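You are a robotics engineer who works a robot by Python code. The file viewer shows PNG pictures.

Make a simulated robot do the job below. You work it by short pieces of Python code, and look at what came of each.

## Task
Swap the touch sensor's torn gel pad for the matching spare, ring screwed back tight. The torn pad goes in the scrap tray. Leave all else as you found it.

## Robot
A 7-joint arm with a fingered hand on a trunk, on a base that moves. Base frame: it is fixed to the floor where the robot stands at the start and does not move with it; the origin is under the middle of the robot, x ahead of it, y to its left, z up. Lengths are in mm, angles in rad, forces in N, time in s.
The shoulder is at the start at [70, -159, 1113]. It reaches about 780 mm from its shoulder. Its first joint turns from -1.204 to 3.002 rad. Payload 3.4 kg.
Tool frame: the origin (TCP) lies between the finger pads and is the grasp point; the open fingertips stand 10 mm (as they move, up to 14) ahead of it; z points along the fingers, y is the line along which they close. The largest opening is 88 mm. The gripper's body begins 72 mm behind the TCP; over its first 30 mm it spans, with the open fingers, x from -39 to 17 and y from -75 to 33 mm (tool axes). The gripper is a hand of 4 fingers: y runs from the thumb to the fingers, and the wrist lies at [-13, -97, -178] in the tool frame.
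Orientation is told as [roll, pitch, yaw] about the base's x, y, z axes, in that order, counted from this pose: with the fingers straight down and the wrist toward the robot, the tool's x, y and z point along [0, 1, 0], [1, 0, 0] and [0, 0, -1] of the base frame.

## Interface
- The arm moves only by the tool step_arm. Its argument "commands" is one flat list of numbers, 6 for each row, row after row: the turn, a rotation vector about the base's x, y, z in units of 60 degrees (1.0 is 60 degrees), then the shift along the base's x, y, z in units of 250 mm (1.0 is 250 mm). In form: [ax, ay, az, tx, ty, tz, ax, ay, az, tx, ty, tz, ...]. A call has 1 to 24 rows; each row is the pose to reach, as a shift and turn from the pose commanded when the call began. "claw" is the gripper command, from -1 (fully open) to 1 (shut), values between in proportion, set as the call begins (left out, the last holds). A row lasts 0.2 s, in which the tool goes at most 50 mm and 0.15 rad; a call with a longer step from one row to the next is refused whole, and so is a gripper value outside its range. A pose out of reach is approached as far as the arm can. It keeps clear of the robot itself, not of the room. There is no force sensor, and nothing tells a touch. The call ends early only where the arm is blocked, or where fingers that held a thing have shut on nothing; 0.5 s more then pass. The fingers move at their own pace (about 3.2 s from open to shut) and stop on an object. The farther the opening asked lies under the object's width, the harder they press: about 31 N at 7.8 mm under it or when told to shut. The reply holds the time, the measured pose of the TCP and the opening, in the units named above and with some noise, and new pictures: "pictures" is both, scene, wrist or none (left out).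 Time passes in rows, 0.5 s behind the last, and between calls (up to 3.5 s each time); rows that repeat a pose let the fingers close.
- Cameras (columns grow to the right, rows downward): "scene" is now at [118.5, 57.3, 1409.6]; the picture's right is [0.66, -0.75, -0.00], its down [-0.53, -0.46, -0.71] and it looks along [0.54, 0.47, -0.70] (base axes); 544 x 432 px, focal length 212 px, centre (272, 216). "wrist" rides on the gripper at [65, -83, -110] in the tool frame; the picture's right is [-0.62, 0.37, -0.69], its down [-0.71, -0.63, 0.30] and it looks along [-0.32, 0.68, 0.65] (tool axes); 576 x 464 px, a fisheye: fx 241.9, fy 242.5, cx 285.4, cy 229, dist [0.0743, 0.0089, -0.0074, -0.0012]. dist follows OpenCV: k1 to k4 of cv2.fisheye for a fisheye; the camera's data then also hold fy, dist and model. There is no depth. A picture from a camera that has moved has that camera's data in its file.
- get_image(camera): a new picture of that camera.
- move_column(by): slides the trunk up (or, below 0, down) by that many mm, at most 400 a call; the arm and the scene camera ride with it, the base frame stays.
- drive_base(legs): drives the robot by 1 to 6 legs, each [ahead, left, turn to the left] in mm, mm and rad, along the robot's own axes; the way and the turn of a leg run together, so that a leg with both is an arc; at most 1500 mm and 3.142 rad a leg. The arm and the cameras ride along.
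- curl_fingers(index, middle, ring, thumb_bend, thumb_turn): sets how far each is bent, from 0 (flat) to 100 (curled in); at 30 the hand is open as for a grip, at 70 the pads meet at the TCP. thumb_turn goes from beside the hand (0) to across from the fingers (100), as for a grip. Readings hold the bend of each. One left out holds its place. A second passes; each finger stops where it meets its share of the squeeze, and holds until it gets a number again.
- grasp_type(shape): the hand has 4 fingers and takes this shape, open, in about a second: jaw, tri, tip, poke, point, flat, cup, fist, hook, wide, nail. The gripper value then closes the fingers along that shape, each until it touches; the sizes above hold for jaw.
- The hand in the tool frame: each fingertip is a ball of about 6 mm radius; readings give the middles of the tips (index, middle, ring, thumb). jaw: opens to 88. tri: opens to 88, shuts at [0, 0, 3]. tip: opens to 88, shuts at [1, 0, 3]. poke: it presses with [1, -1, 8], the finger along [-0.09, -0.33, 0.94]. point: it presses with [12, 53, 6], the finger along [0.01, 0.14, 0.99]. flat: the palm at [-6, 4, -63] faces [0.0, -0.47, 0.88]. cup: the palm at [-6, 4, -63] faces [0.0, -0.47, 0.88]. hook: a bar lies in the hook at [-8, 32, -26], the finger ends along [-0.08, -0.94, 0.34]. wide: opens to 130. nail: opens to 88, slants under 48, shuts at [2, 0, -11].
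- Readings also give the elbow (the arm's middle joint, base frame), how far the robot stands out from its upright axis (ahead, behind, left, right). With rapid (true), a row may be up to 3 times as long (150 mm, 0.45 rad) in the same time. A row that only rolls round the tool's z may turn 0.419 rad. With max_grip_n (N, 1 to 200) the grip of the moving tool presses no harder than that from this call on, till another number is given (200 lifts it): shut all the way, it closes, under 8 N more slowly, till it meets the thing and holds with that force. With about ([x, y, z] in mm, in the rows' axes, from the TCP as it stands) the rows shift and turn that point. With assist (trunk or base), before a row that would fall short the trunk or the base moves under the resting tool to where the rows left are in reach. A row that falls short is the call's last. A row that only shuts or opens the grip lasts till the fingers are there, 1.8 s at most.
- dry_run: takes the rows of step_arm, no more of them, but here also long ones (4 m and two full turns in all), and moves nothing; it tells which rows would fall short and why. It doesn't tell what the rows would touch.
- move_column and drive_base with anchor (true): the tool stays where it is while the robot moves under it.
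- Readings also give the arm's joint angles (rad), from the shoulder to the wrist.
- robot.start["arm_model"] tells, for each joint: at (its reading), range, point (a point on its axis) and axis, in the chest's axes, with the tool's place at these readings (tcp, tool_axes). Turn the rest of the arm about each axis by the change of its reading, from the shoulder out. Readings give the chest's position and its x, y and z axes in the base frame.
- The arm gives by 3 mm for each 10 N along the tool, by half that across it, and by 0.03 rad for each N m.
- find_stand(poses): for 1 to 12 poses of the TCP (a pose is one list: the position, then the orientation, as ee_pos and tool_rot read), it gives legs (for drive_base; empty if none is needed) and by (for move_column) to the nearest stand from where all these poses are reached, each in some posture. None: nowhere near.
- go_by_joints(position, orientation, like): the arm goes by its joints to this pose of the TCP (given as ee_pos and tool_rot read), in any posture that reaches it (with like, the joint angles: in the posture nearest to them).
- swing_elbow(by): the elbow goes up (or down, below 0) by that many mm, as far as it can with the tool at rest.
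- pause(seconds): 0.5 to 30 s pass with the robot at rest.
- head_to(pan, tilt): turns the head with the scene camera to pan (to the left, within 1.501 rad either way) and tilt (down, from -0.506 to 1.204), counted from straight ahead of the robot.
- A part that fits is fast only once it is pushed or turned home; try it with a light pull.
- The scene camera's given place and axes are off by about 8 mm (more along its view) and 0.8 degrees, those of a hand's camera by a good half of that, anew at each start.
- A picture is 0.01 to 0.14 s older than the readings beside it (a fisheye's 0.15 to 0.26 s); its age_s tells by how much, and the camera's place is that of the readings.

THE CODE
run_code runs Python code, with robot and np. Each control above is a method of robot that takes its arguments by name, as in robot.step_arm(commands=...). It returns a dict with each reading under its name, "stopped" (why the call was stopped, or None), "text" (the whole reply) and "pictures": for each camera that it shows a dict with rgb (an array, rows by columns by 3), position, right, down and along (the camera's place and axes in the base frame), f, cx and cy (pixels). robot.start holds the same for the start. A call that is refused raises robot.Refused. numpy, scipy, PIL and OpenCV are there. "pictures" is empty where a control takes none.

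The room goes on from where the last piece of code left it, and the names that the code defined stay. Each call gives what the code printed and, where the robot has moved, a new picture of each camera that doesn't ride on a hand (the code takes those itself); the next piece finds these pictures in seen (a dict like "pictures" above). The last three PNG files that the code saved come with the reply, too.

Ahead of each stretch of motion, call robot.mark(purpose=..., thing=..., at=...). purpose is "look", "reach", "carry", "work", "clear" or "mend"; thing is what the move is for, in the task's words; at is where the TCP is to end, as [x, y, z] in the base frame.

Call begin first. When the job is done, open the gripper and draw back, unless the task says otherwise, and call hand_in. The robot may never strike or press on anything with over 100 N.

Request:
begin()

```text
The code runs in /workdir/runs/start0.
t: 0.0
ee_pos: [587.4, -201.2, 888.4]
tool_rot: [0.0, 0.0, -0.001]
width: 87.3
shape: jaw
bend: [30.0, 30.0, 30.0, 30.0, 97.0]
fingertips: [[4.5, 49.8, 3.0], [-9.1, 49.3, 2.3], [-23.5, 49.9, 0.1], [0.0, -49.9, 1.6]]
joint angles: [2.332, 0.171, -0.021, 1.676, 0.113, -0.009, -0.286]
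elbow: [291.6, -208.5, 1279.8]
trunk travel left (down, up): [-736.0, 104.0]
robot x, y, heading: [0.6, 0.0, -0.0]
stands out: [651.0, 225.0, 226.0, 259.0]
chest position: [0.3, -1.4, 1113.1]
chest axes: [[1.0, 0.0, -0.0008], [0.0, 1.0, 0.001], [0.0008, -0.001, 1.0]]
head pan, tilt: [0.717, 0.775]
at 0 s; pictures: scene
```

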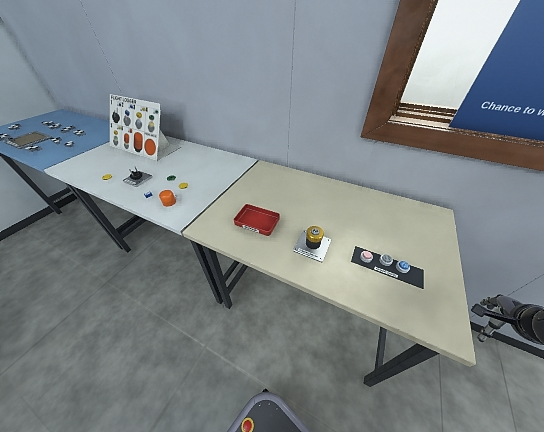

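```python
import numpy as np, cv2
from PIL import Image
s=robot.start
for k,v in s.items():
    if k not in('pictures',): print(k, v)
p=s['pictures']['scene']
print({k:v for k,v in p.items() if k!='rgb'})
im=Image.fromarray(p['rgb'])
im.crop((220,180,440,310)).resize((1320,780),Image.LANCZOS).save('a.png')
```

```text
stopped None
text t: 0.0
ee_pos: [587.4, -201.2, 888.4]
tool_rot: [0.0, 0.0, -0.001]
width: 87.3
shape: jaw
bend: [30.0, 30.0, 30.0, 30.0, 97.0]
fingertips: [[4.5, 49.8, 3.0], [-9.1, 49.3, 2.3], [-23.5, 49.9, 0.1], [0.0, -49.9, 1.6]]
joint angles: [2.332, 0.171, -0.021, 1.676, 0.113, -0.009, -0.286]
elbow: [291.6, -208.5, 1279.8]
trunk travel left (down, up): [-736.0, 104.0]
robot x, y, heading: [0.6, 0.0, -0.0]
stands out: [651.0, 225.0, 226.0, 259.0]
chest position: [0.3, -1.4, 1113.1]
chest axes: [[1.0, 0.0, -0.0008], [0.0, 1.0, 0.001], [0.0008, -0.001, 1.0]]
head pan, tilt: [0.717, 0.775]
t 0.0
ee_pos [587.4, -201.2, 888.4]
tool_rot [0.0, 0.0, -0.001]
width 87.3
shape jaw
bend [30.0, 30.0, 30.0, 30.0, 97.0]
fingertips [[4.5, 49.8, 3.0], [-9.1, 49.3, 2.3], [-23.5, 49.9, 0.1], [0.0, -49.9, 1.6]]
joint angles [2.332, 0.171, -0.021, 1.676, 0.113, -0.009, -0.286]
elbow [291.6, -208.5, 1279.8]
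trunk travel left (down, up) [-736.0, 104.0]
robot x, y, heading [0.6, 0.0, -0.0]
stands out [651.0, 225.0, 226.0, 259.0]
chest position [0.3, -1.4, 1113.1]
chest axes [[1.0, 0.0, -0.0008], [0.0, 1.0, 0.001], [0.0008, -0.001, 1.0]]
head pan, tilt [0.717, 0.775]
arm_model {'at': [2.33193, 0.17104, -0.02112, 1.67604, 0.11345, -0.00838, -0.28554], 'range': [[-1.15192, 2.96706], [-0.40143, 2.56563], [-2.56563, 2.56563], [0.03491, 2.51327], [-2.86234, 2.86234], [-2.00713, 2.00713], [-3.00197, 3.00197]], 'point': [[69.1, -91.0, 0.4], [69.1, -157.7, 0.5], [128.9, -171.9, 57.6], [288.1, -205.7, 170.1], [367.4, -210.9, 113.1], [488.4, -211.6, -44.6], [521.6, -211.7, -88.5]], 'axis': [[0.0, -1.0, 0.001], [0.6904, -0.0007, -0.7234], [0.7129, -0.1695, 0.6805], [0.1377, 0.9853, 0.1013], [0.6089, -0.0036, -0.7932], [-0.2252, -0.9596, -0.1686], [0.6025, -0.0012, -0.7981]], 'slides': [False, False, False, False, False, False, False], 'tcp': [585.5, -199.3, -222.4], 'tool_axes': [[0.0004, 1.0, -0.0011], [1.0, -0.0004, 0.0008], [0.0008, -0.0011, -1.0]]}
{'position': array([ 118.5,   57.3, 1409.6]), 'right': array([ 0.6578, -0.7532, -0.0013]), 'down': array([-0.5273, -0.4593, -0.7148]), 'along': array([ 0.5378,  0.4709, -0.6993]), 'f': 211.7, 'cx': 272.0, 'cy': 216.0, 'age_s': 0.116}
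at 0 s; pictures: a.png
```

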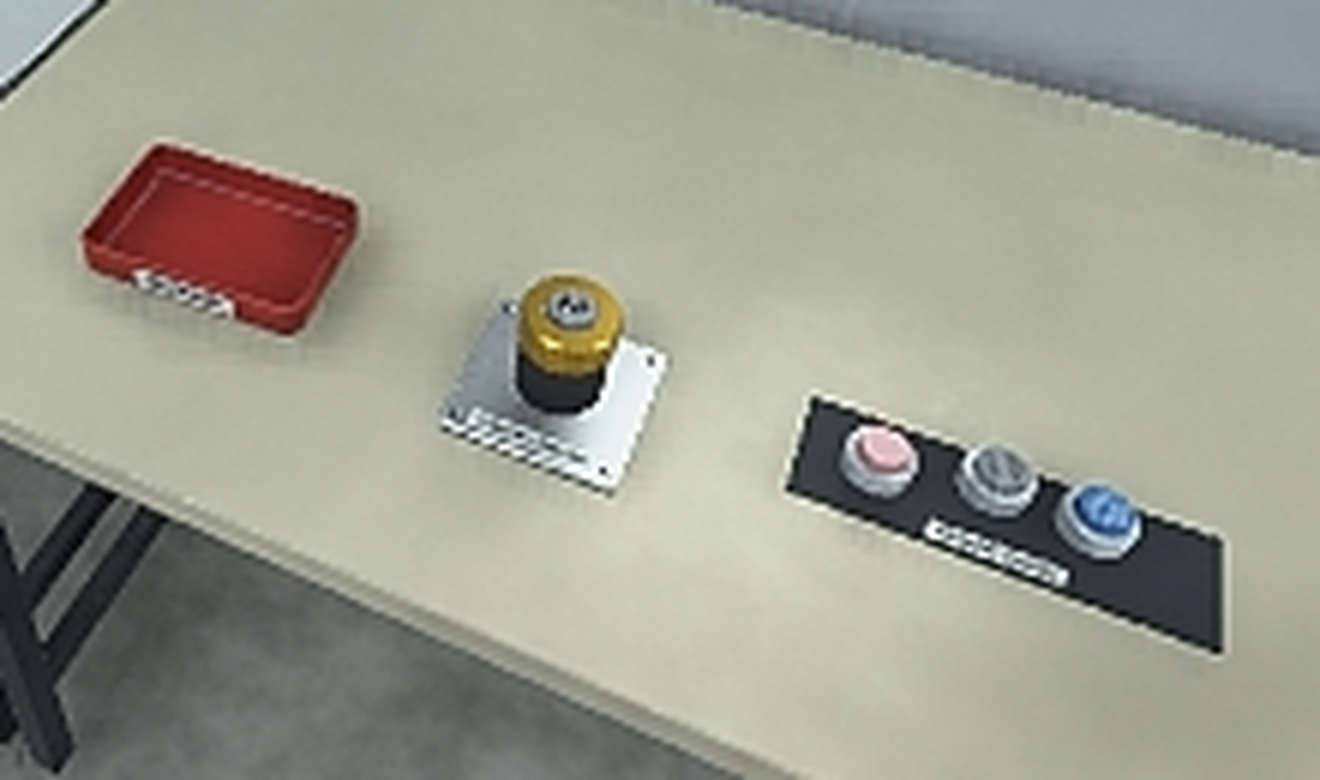

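```python
def ray(p,u,v):
    if 'dist' in p and p.get('dist') is not None:
        K=np.array([[p['f'],0,p['cx']],[0,p['fy'],p['cy']],[0,0,1]])
        x,y=cv2.fisheye.undistortPoints(np.array([[[u,v]]],float),K,np.array(p['dist'],float))[0,0]
    else:
        x=(u-p['cx'])/p['f']; y=(v-p['cy'])/p['f']
    d=np.array(p['right'])*x+np.array(p['down'])*y+np.array(p['along'])
    return np.array(p['position'],float), d/np.linalg.norm(d)
def onz(p,u,v,z):
    o,d=ray(p,u,v); return o+d*(z-o[2])/d[2]
def proj(p,X):
    X=np.atleast_2d(np.array(X,float))-np.array(p['position'])
    c=np.stack([X@np.array(p['right']),X@np.array(p['down']),X@np.array(p['along'])],1)
    if 'dist' in p and p.get('dist') is not None:
        r=np.hypot(c[:,0],c[:,1]); th=np.arctan2(r,c[:,2]); k=p['dist']
        td=th*(1+k[0]*th**2+k[1]*th**4+k[2]*th**6+k[3]*th**8)
        return np.stack([p['cx']+p['f']*td*c[:,0]/r,p['cy']+p['fy']*td*c[:,1]/r],1)
    return np.stack([p['cx']+p['f']*c[:,0]/c[:,2],p['cy']+p['f']*c[:,1]/c[:,2]],1)
np.set_printoptions(precision=2,suppress=True)
p0=robot.start['pictures']['scene']
r=robot.get_image(camera='wrist')
w0=r['pictures']['wrist']
print({k:v for k,v in w0.items() if k!='rgb'})
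Image.fromarray(w0['rgb']).resize((1152,928),Image.LANCZOS).save('w.png')
Image.fromarray(p0['rgb']).resize((1632,1296),Image.LANCZOS).save('s.png')
for z in (700,750,800,850):
    print(z,[onz(p0,*q,z)[:2] for q in [(183,232),(475,362),(453,210),(258,160),(312,247),(257,220),(386,263)]])
print([onz(p0,*q,0)[:2] for q in [(228,308),(367,385)]])
```

```text
{'position': array([ 502.7, -136.2,  997. ]), 'right': array([ 0.37, -0.62,  0.69]), 'down': array([-0.63, -0.71, -0.3 ]), 'along': array([ 0.68, -0.32, -0.65]), 'f': 241.9, 'cx': 285.4, 'cy': 229.0, 'fy': 242.5, 'dist': array([ 0.07,  0.01, -0.01, -0.  ]), 'model': 'fisheye', 'age_s': 0.246}
700 [array([327.21, 766.96]), array([ 597.06, -280.47]), array([1281.93, -109.69]), array([1000.1 ,  950.62]), array([634.56, 287.88]), array([597.63, 570.64]), array([758.9,  27. ])]
750 [array([312.5 , 716.95]), array([ 563.34, -256.67]), array([1199.96,  -97.92]), array([937.98, 887.67]), array([598.2 , 271.64]), array([563.87, 534.47]), array([713.78,  29.13])]
800 [array([297.79, 666.95]), array([ 529.62, -232.87]), array([1117.98,  -86.15]), array([875.86, 824.73]), array([561.84, 255.39]), array([530.11, 498.3 ]), array([668.65,  31.27])]
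850 [array([283.09, 616.94]), array([ 495.9 , -209.07]), array([1036.  ,  -74.39]), array([813.74, 761.78]), array([525.47, 239.14]), array([496.35, 462.12]), array([623.53,  33.4 ])]
[array([358.53, 654.62]), array([ 575.65, -202.05])]
at 0 s; pictures: w.png, s.png
```

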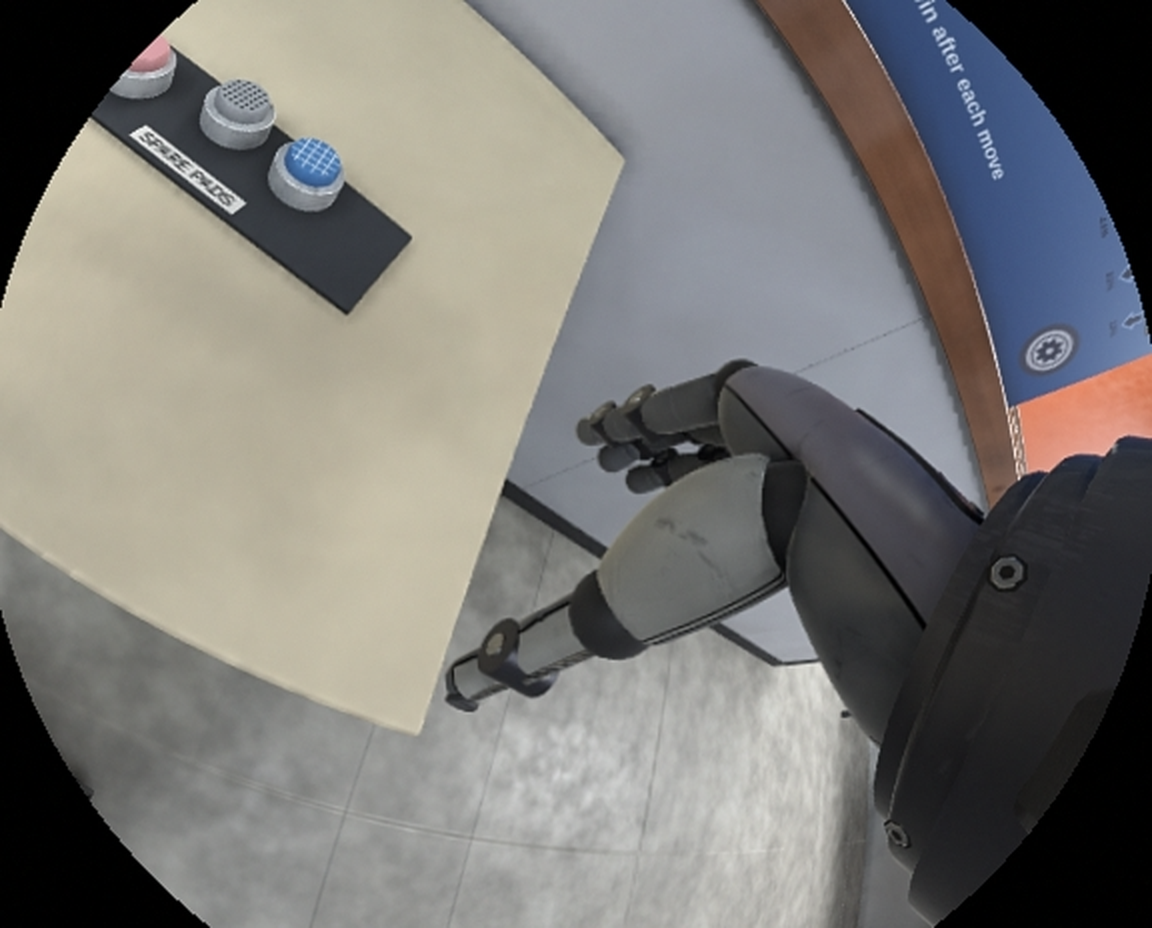

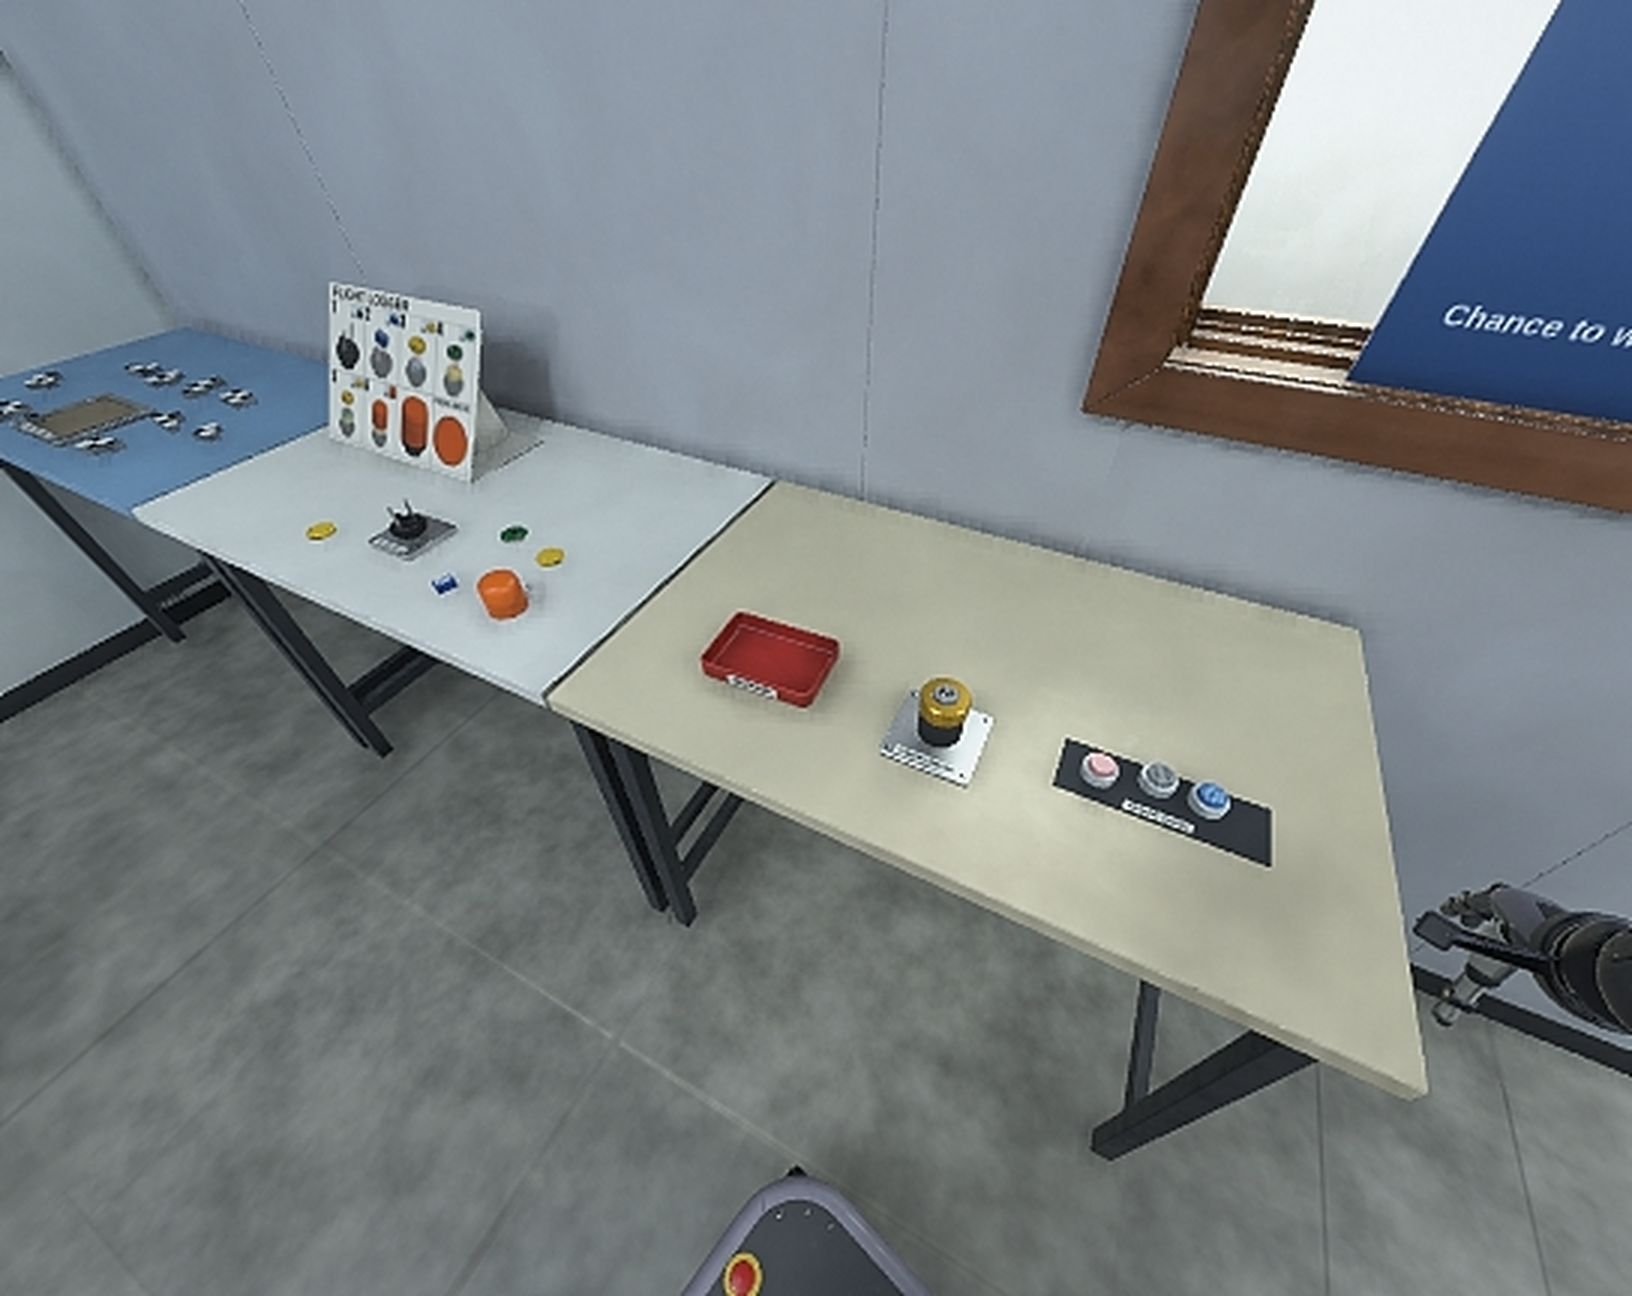

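```python
np.set_printoptions(precision=3,suppress=True)
def tri(obs):
    A=np.zeros((3,3));b=np.zeros(3);R=[]
    for p,u,v in obs:
        o,d=ray(p,u,v);M=np.eye(3)-np.outer(d,d);A+=M;b+=M@o;R.append((o,M))
    X=np.linalg.solve(A,b)
    return X,[round(float(np.linalg.norm(M@(X-o))),1) for o,M in R]
def U(x,s): return (x+0.5)/s-0.5
for n,a,b in [('corner FR',(1428,1087),(421,730)),('corner BR',(1361,631),(625,160)),('matFR',(1272,867),(347,314)),('matBR',(1272,809),(412,237)),('blue',(1213,794),(315,157)),('grey',(1160,774),(245,96))]:
    print(n,tri([(p0,U(a[0],3),U(a[1],3)),(w0,U(b[0],2),U(b[1],2))]))
print(w0['right'],w0['down'],w0['along'],w0['dist'])
```

```text
corner FR (array([ 531.757, -236.027,  799.169]), [1.4, 1.4])
corner BR (array([1110.297,  -87.684,  806.904]), [2.3, 2.3])
matFR (array([654.309, -88.73 , 799.556]), [1.2, 1.2])
matBR (array([724.851, -70.384, 802.225]), [1.3, 1.3])
blue (array([685.127, -13.629, 821.684]), [2.2, 2.2])
grey (array([676.421,  38.654, 819.779]), [3.0, 3.0])
[ 0.369 -0.62   0.693] [-0.63  -0.715 -0.304] [ 0.683 -0.324 -0.654] [ 0.074  0.009 -0.007 -0.001]
at 0 s; pictures: none, as the robot has not moved
```

```python
from scipy.spatial.transform import Rotation as Rot
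def C(x,y): return (220+U(x,6),180+U(y,6))
pl=[onz(p0,*C(*q),805) for q in [(440,422),(614,486),(670,353),(503,296)]]
print(pl,np.mean(pl,0))
c=np.mean(pl,0)
for z in (850,860,870,880,890): print(z,onz(p0,*C(572,310),z), np.linalg.norm(onz(p0,*C(518,315),z)-onz(p0,*C(626,320),z)))
print('tray',[onz(p0,*C(*q),825) for q in [(80,240),(298,312),(365,205),(160,140)]])
def rows_for(cur_p,cur_R,poses):
    out=[]
    for P,R in poses:
        rv=(R*cur_R.inv()).as_rotvec()
        out+=list(rv/np.radians(60))+list((np.array(P)-cur_p)/250)
    return out
cp=np.array(robot.start['ee_pos'])
def test(P,yaws):
    cmd=[]
    for y in yaws: cmd+=[0,0,y/np.radians(60)]+list((np.array(P)-cp)/250)
    return robot.dry_run(commands=cmd)
print(test([500,-130,870],np.linspace(0,3,16))['text'])
print(test([500,-130,870],np.linspace(0,-3,16))['text'])
```

```text
[array([503.503, 297.147, 805.   ]), array([532.301, 197.1  , 805.   ]), array([637.882, 222.192, 805.   ]), array([609.308, 326.687, 805.   ])] [570.749 260.782 805.   ]
850 [590.264 269.74  850.   ] 62.54063973857482
860 [581.833 265.944 860.   ] 61.423044317942704
870 [573.403 262.148 870.   ] 60.30544889731055
880 [564.973 258.352 880.   ] 59.18785347667843
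890 [556.542 254.555 890.   ] 58.07025805604625
tray [array([453.426, 552.314, 825.   ]), array([499.816, 404.744, 825.   ]), array([599.831, 434.075, 825.   ]), array([556.193, 584.717, 825.   ])]
every row is in reach
fingertips at the last pose, as now bent (base frame): [[450.0, -127.0, 869.0], [451.0, -113.0, 868.0], [453.0, -99.0, 871.0], [548.0, -136.0, 870.0]]
every row is in reach
fingertips at the last pose, as now bent (base frame): [[451.0, -141.0, 869.0], [448.0, -127.0, 868.0], [446.0, -113.0, 871.0], [548.0, -122.0, 870.0]]
at 0 s; pictures: scene
```

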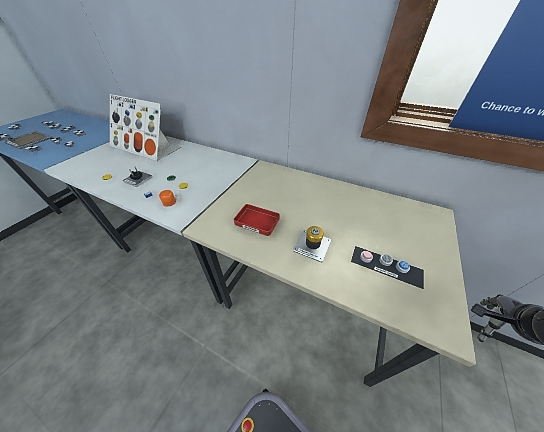

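```python
R0=Rot.from_matrix(np.array([[0,1,0],[1,0,0],[0,0,-1]]).T)
last=robot.start
def show(r,keys=('t','ee_pos','tool_rot','width','bend','fingertips','joint angles','elbow','robot x, y, heading','stopped')):
    print(' | '.join(f"{k}: {r.get(k)}" for k in keys))
robot.mark(purpose='reach',thing='ring of the touch sensor',at=[571,261,960])
d=np.array([480,-110,960])-cp
n=5
cmd=[]
for i in range(1,n+1):
    s_=i/n; cmd+=[0,0,0]+list(d*np.array([s_,s_,min(1,1.3*s_)])/250)
r=robot.step_arm(commands=cmd,pictures='wrist'); show(r); w1=r['pictures']['wrist']
r=robot.drive_base(legs=[[109,236,0.252]]); show(r)
r=robot.head_to(pan=-0.25,tilt=0.95); show(r); p1=r['pictures']['scene']
r=robot.get_image(camera='wrist'); w2=r['pictures']['wrist']; last=r
Image.fromarray(w1['rgb']).resize((1152,928),Image.LANCZOS).save('w1.png')
Image.fromarray(w2['rgb']).resize((1152,928),Image.LANCZOS).save('w2.png')
```

```text
t: 2.3 | ee_pos: [480.4, -107.9, 959.7] | tool_rot: [0.002, 0.002, -0.001] | width: 87.7 | bend: [30.0, 30.0, 30.0, 30.0, 97.0] | fingertips: [[4.5, 49.8, 3.0], [-9.1, 49.3, 2.3], [-23.5, 49.9, 0.1], [0.0, -49.9, 1.6]] | joint angles: [2.786, -0.108, 0.082, 2.178, 0.264, 0.044, -0.127] | elbow: [196.3, -125.8, 1362.6] | robot x, y, heading: [0.6, 0.0, -0.0] | stopped: None
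t: 4.6 | ee_pos: [570.5, 265.6, 960.4] | tool_rot: [0.002, 0.002, 0.254] | width: 87.7 | bend: [30.0, 30.0, 30.0, 30.0, 97.0] | fingertips: [[4.5, 49.8, 3.0], [-9.1, 49.3, 2.3], [-23.5, 49.9, 0.1], [0.0, -49.9, 1.6]] | joint angles: [2.787, -0.108, 0.082, 2.178, 0.264, 0.042, -0.127] | elbow: [296.4, 175.6, 1364.8] | robot x, y, heading: [79.2, 250.1, 0.254] | stopped: None
t: 6.2 | ee_pos: [570.5, 265.1, 960.5] | tool_rot: [0.002, 0.002, 0.254] | width: 87.7 | bend: [30.0, 30.0, 30.0, 30.0, 97.0] | fingertips: [[4.5, 49.8, 3.0], [-9.1, 49.3, 2.3], [-23.5, 49.9, 0.1], [0.0, -49.9, 1.6]] | joint angles: [2.787, -0.108, 0.082, 2.178, 0.264, 0.042, -0.127] | elbow: [296.4, 175.6, 1364.8] | robot x, y, heading: [79.2, 250.3, 0.252] | stopped: None
at 6 s; pictures: scene, w1.png, w2.png
```

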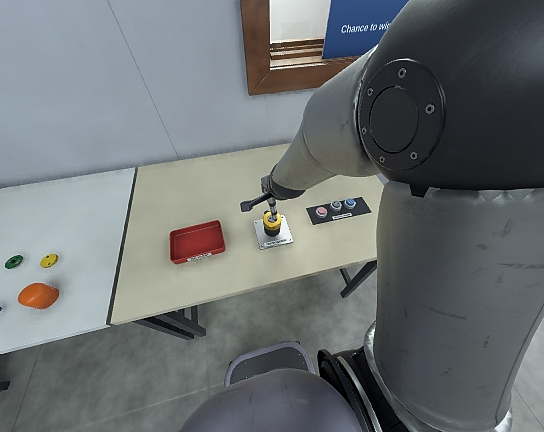

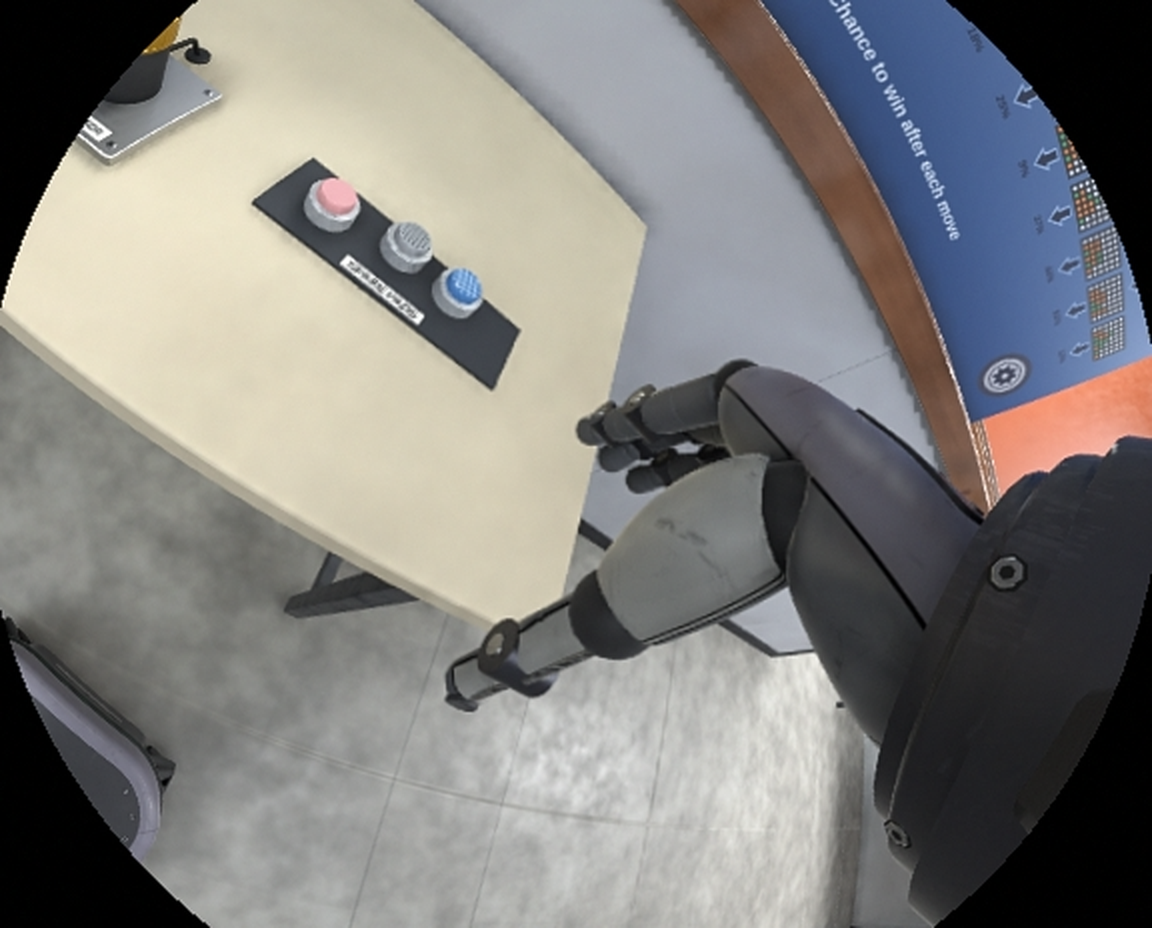

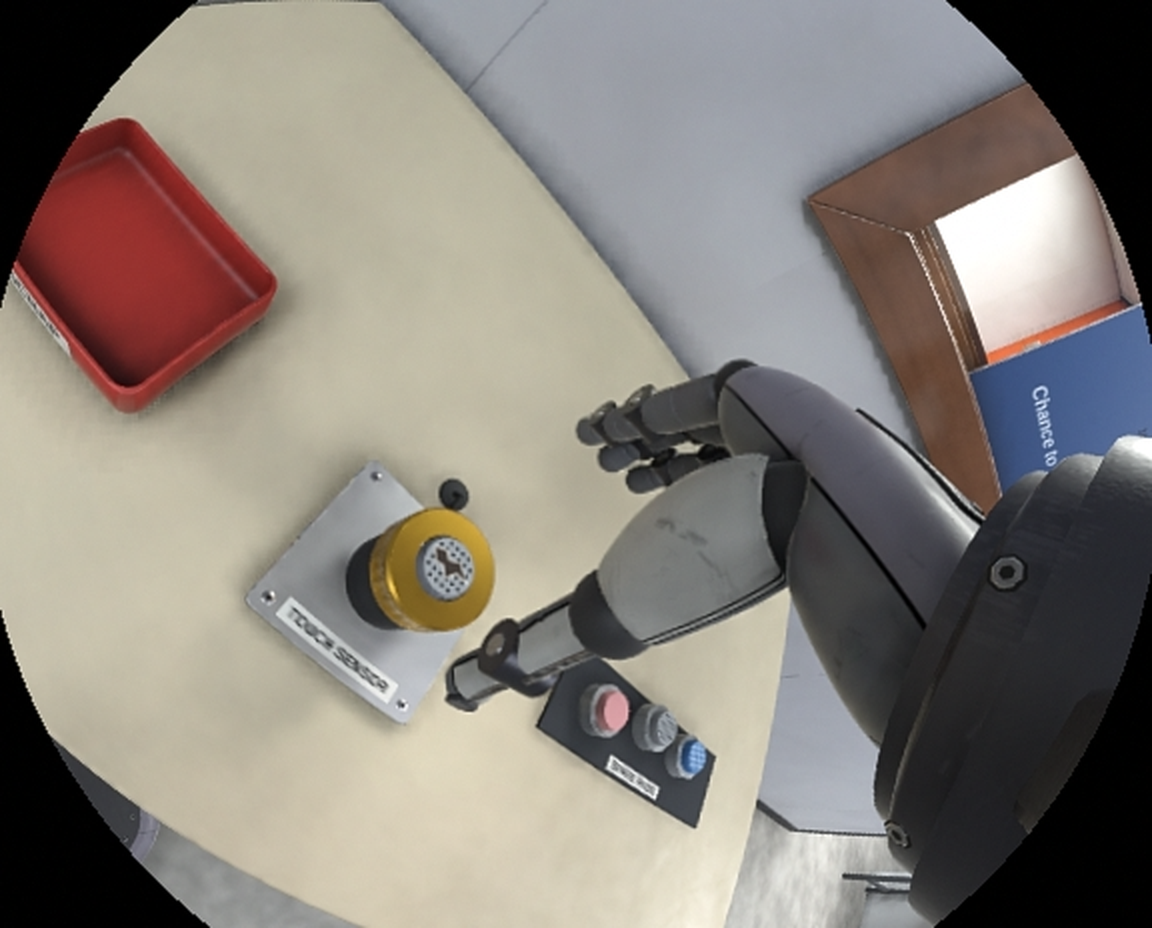

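```python
def crop(p,box,s,name,pts=None):
    im=np.array(Image.fromarray(p['rgb']).crop(box).resize(((box[2]-box[0])*s,(box[3]-box[1])*s),Image.BICUBIC))
    if pts is not None:
        for X,col in pts:
            for u,v in proj(p,X):
                cv2.circle(im,(int(round((u-box[0]+0.5)*s-0.5)),int(round((v-box[1]+0.5)*s-0.5))),1,col,-1)
    Image.fromarray(im).save(name)
def avg(cam,n=6):
    ps=[robot.get_image(camera=cam)['pictures'][cam] for _ in range(n)]
    q=dict(ps[-1]); q['rgb']=np.mean([p['rgb'] for p in ps],0).round().astype(np.uint8)
    for k in('position','right','down','along'): q[k]=np.mean([p[k] for p in ps],0)
    return q
w2=avg('wrist'); p1=avg('scene')
crop(w2,(110,220,270,370),7,'a.png')
crop(w0,(30,5,220,165),6,'b.png')
crop(p1,(230,170,390,270),8,'c.png')
```

```text
at 6 s; pictures: a.png, b.png, c.png
```

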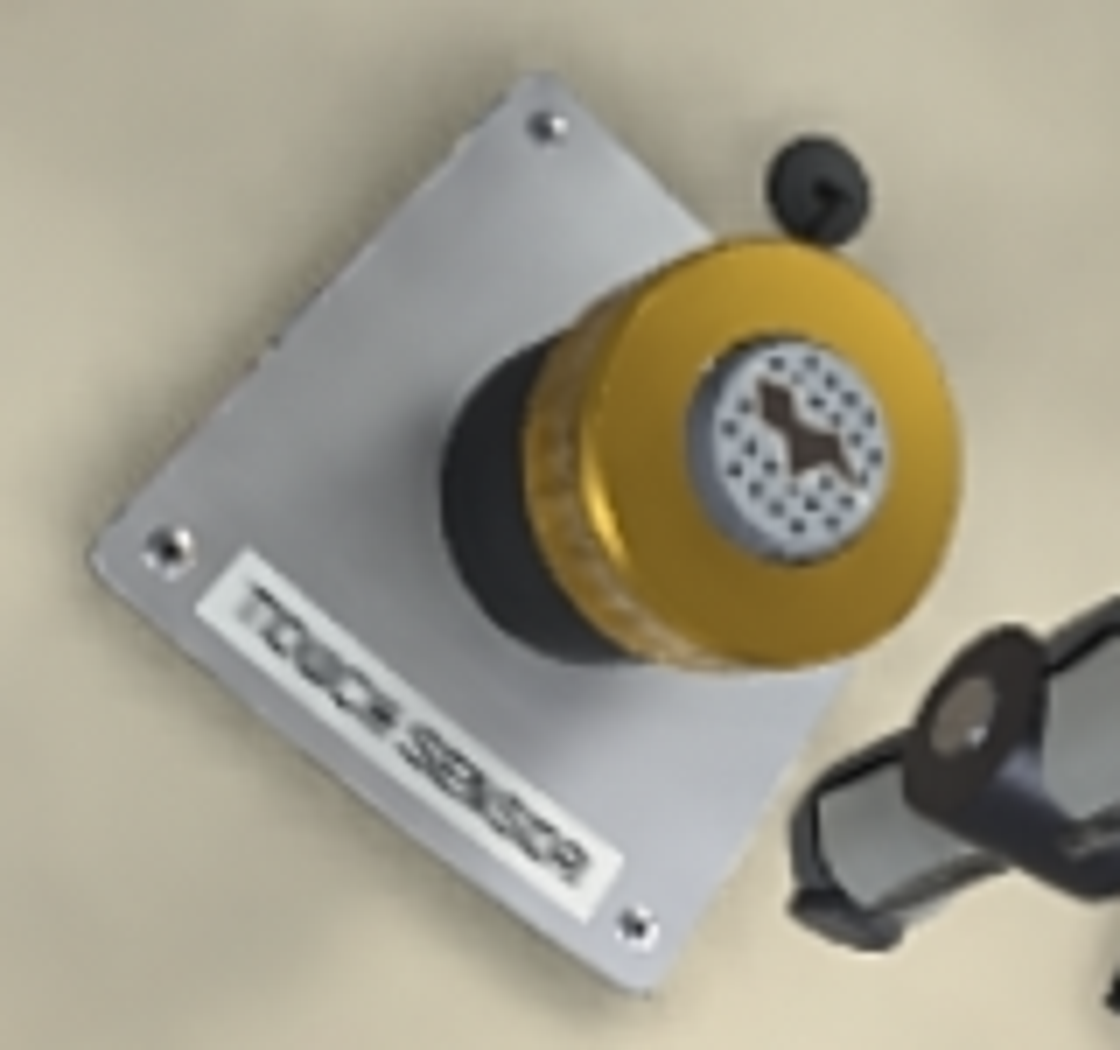

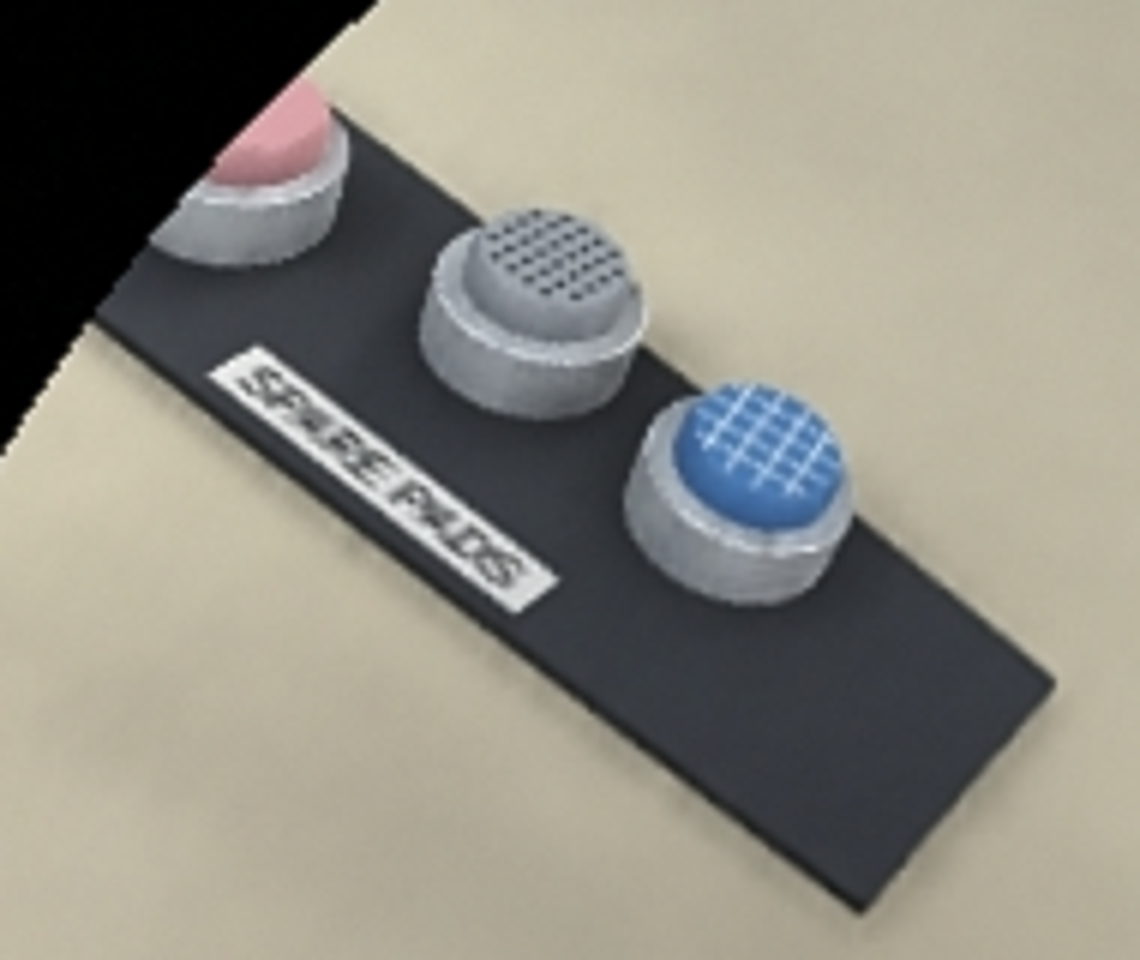

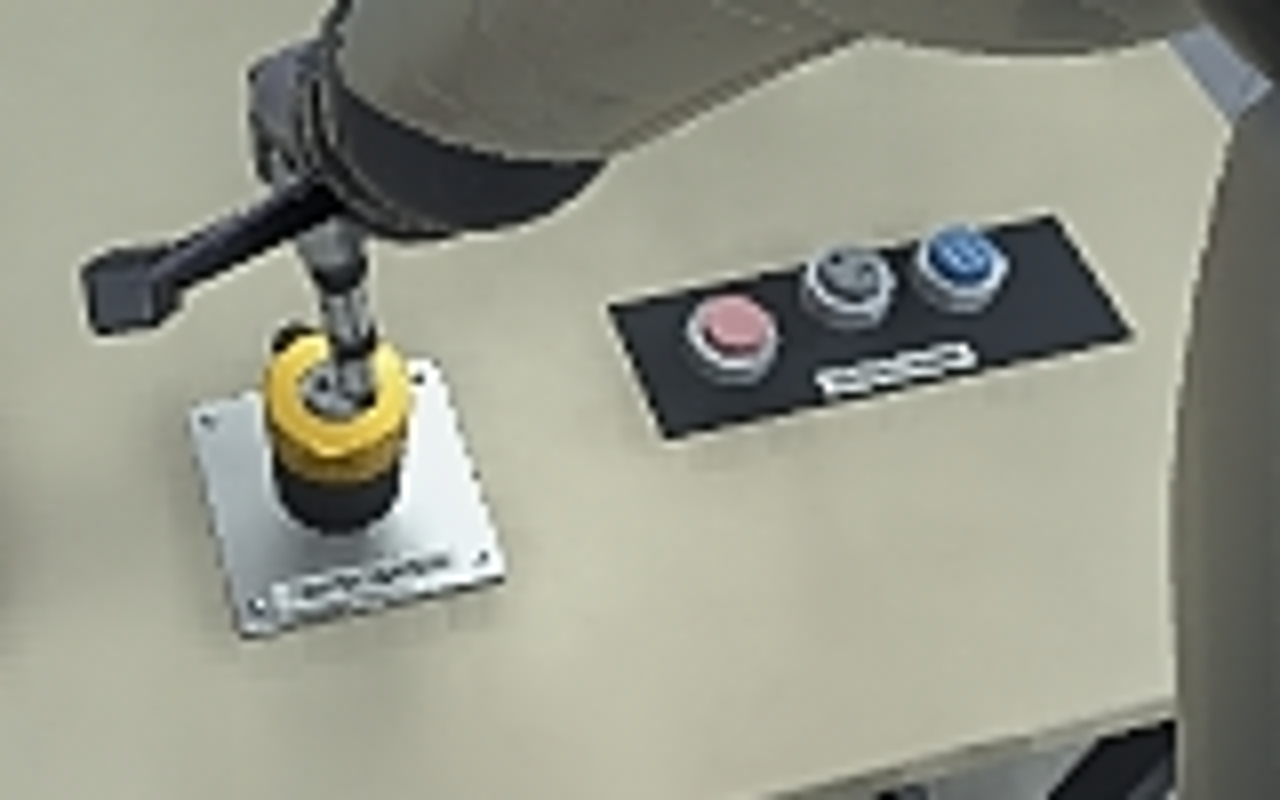

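```python
am=robot.start['arm_model']
AX=np.array(am['axis']);AX/=np.linalg.norm(AX,axis=1)[:,None];PT=np.array(am['point']);Q0=np.array(am['at']);RG=np.array(am['range'])
TA=Rot.from_matrix(np.array(am['tool_axes']).T).as_matrix();TP=np.array(am['tcp'])
def fk(q):
    R=np.eye(3);t=np.zeros(3);ax=[];pt=[]
    for i in range(7):
        ax.append(R@AX[i]);pt.append(R@PT[i]+t)
        Ri=Rot.from_rotvec(AX[i]*(q[i]-Q0[i])).as_matrix()
        t=R@(PT[i]-Ri@PT[i])+t;R=R@Ri
    return R@TP+t,R@TA,np.array(ax),np.array(pt)
def ik(q,P,R,ez=None):
    q=np.array(q,float)
    for _ in range(60):
        p,r_,ax,pt=fk(q)
        e=np.r_[(P-p)/300,Rot.from_matrix(R@r_.T).as_rotvec()]
        J=np.vstack([np.cross(ax,p-pt).T/300,ax.T])
        if ez is not None:
            j=np.cross(ax,pt[3]-pt)[:,2]/300;j[3:]=0
            J=np.vstack([J,j]);e=np.r_[e,(ez-pt[3][2])/300]
        if np.linalg.norm(e)<1e-5:break
        dq=J.T@np.linalg.solve(J@J.T+1e-4*np.eye(len(e)),e)
        q+=dq*min(1,0.1/np.abs(dq).max()); q=np.clip(q,RG[:,0],RG[:,1])
    return q,np.linalg.norm(e),pt[3]
def Ry(y): return (Rot.from_euler('z',y)*R0).as_matrix()
q=np.array(last['joint angles'])
np.set_printoptions(precision=2,suppress=True,linewidth=150)
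P=np.array([480,-110,860-1113.])
for ez in (None,60):
    qs,_,_=ik(q,P,Ry(0),ez)
    print('ez',ez)
    for sg in (-1,1):
        qq=qs.copy()
        for i in range(31):
            qq,e,el=ik(qq,P,Ry(sg*i*0.1))
            if i%5==0: print(round(sg*i*0.1,1),qq,round(e,3),el)
```

```text
Traceback (most recent call last):
  File "code7", line 26, in <module>
    q=np.array(last['joint angles'])
               ~~~~^^^^^^^^^^^^^^^^
KeyError: 'joint angles'
at 6 s; pictures: none, as the robot has not moved
```

```python
print(last.keys(), last['text'])
q=np.array([2.787, -0.108, 0.082, 2.178, 0.264, 0.042, -0.127])
np.set_printoptions(precision=2,suppress=True,linewidth=150)
P=np.array([480,-110,860-1113.])
for ez in (None,60):
    qs,_,_=ik(q,P,Ry(0),ez)
    print('ez',ez)
    for sg in (-1,1):
        qq=qs.copy()
        for i in range(31):
            qq,e,el=ik(qq,P,Ry(sg*i*0.1))
            if i%5==0: print(round(sg*i*0.1,1),qq,round(e,3),el)
```

```text
dict_keys(['stopped', 'text', 'taken', 'pictures']) taken
ez None
0.0 [ 2.44 -0.06  0.09  2.14  0.22  0.35 -0.13] 0.0 [ 270.56 -138.86  195.66]
-0.5 [ 2.47 -0.4   0.07  2.08  1.12  0.24 -0.29] 0.0 [251.65 -46.32 182.97]
-1.0 [ 2.4  -0.3   0.2   1.91  2.    0.61 -0.77] 0.0 [269.49 -68.92 176.54]
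-1.5 [ 2.28 -0.26  0.24  1.68  2.33  0.96 -0.68] 0.0 [290.71 -80.19 155.13]
-2.0 [ 2.16 -0.22  0.21  1.44  2.59  1.24 -0.5 ] 0.0 [310.26 -90.23 128.25]
-2.5 [ 2.05 -0.16  0.17  1.23  2.83  1.44 -0.25] 0.0 [ 325.99 -107.29  102.98]
-3.0 [1.96 0.04 0.33 1.11 2.86 1.55 0.17] 0.0 [ 338.01 -158.83   82.48]
0.0 [ 2.44 -0.06  0.09  2.14  0.22  0.35 -0.13] 0.0 [ 270.56 -138.86  195.66]
0.5 [ 2.39  0.33  0.15  2.07 -0.3   0.2  -0.39] 0.0 [ 270.59 -243.15  176.93]
1.0 [ 2.22  0.73  0.45  1.9  -0.66 -0.26 -0.74] 0.0 [ 256.73 -335.88  110.4 ]
1.5 [ 1.95  0.83  0.8   1.67 -0.62 -0.74 -1.28] 0.0 [ 265.89 -350.16   57.68]
2.0 [ 1.81  0.71  0.94  1.43 -0.58 -1.13 -1.71] 0.0 [ 293.95 -321.95   39.24]
2.5 [ 1.75  0.54  0.99  1.22 -0.64 -1.46 -2.09] 0.0 [ 319.92 -281.38   29.31]
3.0 [ 1.72  0.4   0.99  1.11 -0.77 -1.68 -2.47] 0.0 [ 335.65 -243.4    25.97]
ez 60
0.0 [ 2.44 -0.4  -0.08  2.14 -0.45  0.39  0.8 ] 0.001 [256.91 -50.39 180.05]
-0.5 [ 2.47 -0.4   0.07  2.08  1.12  0.24 -0.29] 0.0 [251.65 -46.32 182.97]
-1.0 [ 2.4  -0.3   0.2   1.91  2.    0.61 -0.77] 0.0 [269.49 -68.92 176.54]
-1.5 [ 2.28 -0.26  0.24  1.68  2.33  0.96 -0.68] 0.0 [290.71 -80.19 155.13]
-2.0 [ 2.16 -0.22  0.21  1.44  2.59  1.24 -0.5 ] 0.0 [310.26 -90.23 128.25]
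-2.5 [ 2.05 -0.16  0.17  1.23  2.83  1.44 -0.25] 0.0 [ 325.99 -107.29  102.98]
-3.0 [1.96 0.04 0.33 1.11 2.86 1.55 0.17] 0.0 [ 338.01 -158.83   82.48]
0.0 [ 2.44 -0.4  -0.08  2.14 -0.45  0.39  0.8 ] 0.001 [256.91 -50.39 180.05]
0.5 [ 2.41 -0.12 -0.1   2.07 -1.01  0.5   0.64] 0.0 [ 276.51 -127.89  187.91]
1.0 [ 2.34 -0.01 -0.14  1.9  -1.68  0.66  0.76] 0.0 [ 289.48 -159.06  175.03]
1.5 [ 2.23 -0.04 -0.19  1.67 -2.05  0.97  0.72] 0.0 [ 306.51 -152.61  150.96]
2.0 [ 2.12 -0.07 -0.19  1.43 -2.33  1.23  0.57] 0.0 [ 321.38 -143.59  123.73]
2.5 [ 2.03 -0.12 -0.17  1.22 -2.57  1.44  0.35] 0.0 [ 330.69 -127.91   99.09]
3.0 [ 1.98 -0.21 -0.16  1.11 -2.8   1.54  0.06] 0.0 [ 331.86 -104.78   85.31]
at 6 s; pictures: none, as the robot has not moved
```

```python
def toolpose_from_cam(p):
    # tool pose implied by the given camera pose
    Rc=np.stack([p['right'],p['down'],p['along']],1)
    Rt=Rc@RCT.T
    return np.array(p['position'])-Rt@PCT, Rt
Rt0=(Rot.from_euler('xyz',[0.002,0.002,0.254])*R0).as_matrix()
RCT=Rot.from_matrix(Rt0.T@np.stack([w2['right'],w2['down'],w2['along']],1)).as_matrix()
PCT=Rt0.T@(w2['position']-np.array([570.5,265.35,960.45]))
np.set_printoptions(precision=3,suppress=True,linewidth=150)
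print(RCT,PCT)
Rt_=(Rot.from_euler('xyz',[0.002,0.002,-0.001])*R0).as_matrix()
print(Rt_.T@np.stack([w1['right'],w1['down'],w1['along']],1),Rt_.T@(w1['position']-np.array([480.4,-107.9,959.7])))
tips=np.array(robot.start['fingertips'])
tp,Rt=toolpose_from_cam(w2)
def ball(p,c,r):
    d=c-p['position'];d/=np.linalg.norm(d);a=np.cross(d,[0,0,1]);a/=np.linalg.norm(a);b=np.cross(d,a)
    t=np.linspace(0,2*np.pi,40);return np.vstack([c+r*(np.outer(np.cos(t),a)+np.outer(np.sin(t),b)),c])
crop(w2,(210,180,370,420),6,'a.png',[(ball(w2,tp+Rt@t,6),(255,0,0)) for t in tips])
crop(w1,(30,0,270,205),6,'b.png')
```

```text
[[-0.619 -0.715 -0.326]
 [ 0.368 -0.63   0.684]
 [-0.694  0.303  0.653]] [  65.373  -84.243 -109.351]
[[-0.619 -0.715 -0.326]
 [ 0.368 -0.63   0.684]
 [-0.694  0.304  0.652]] [  64.434  -85.583 -109.4  ]
at 6 s; pictures: a.png, b.png
```

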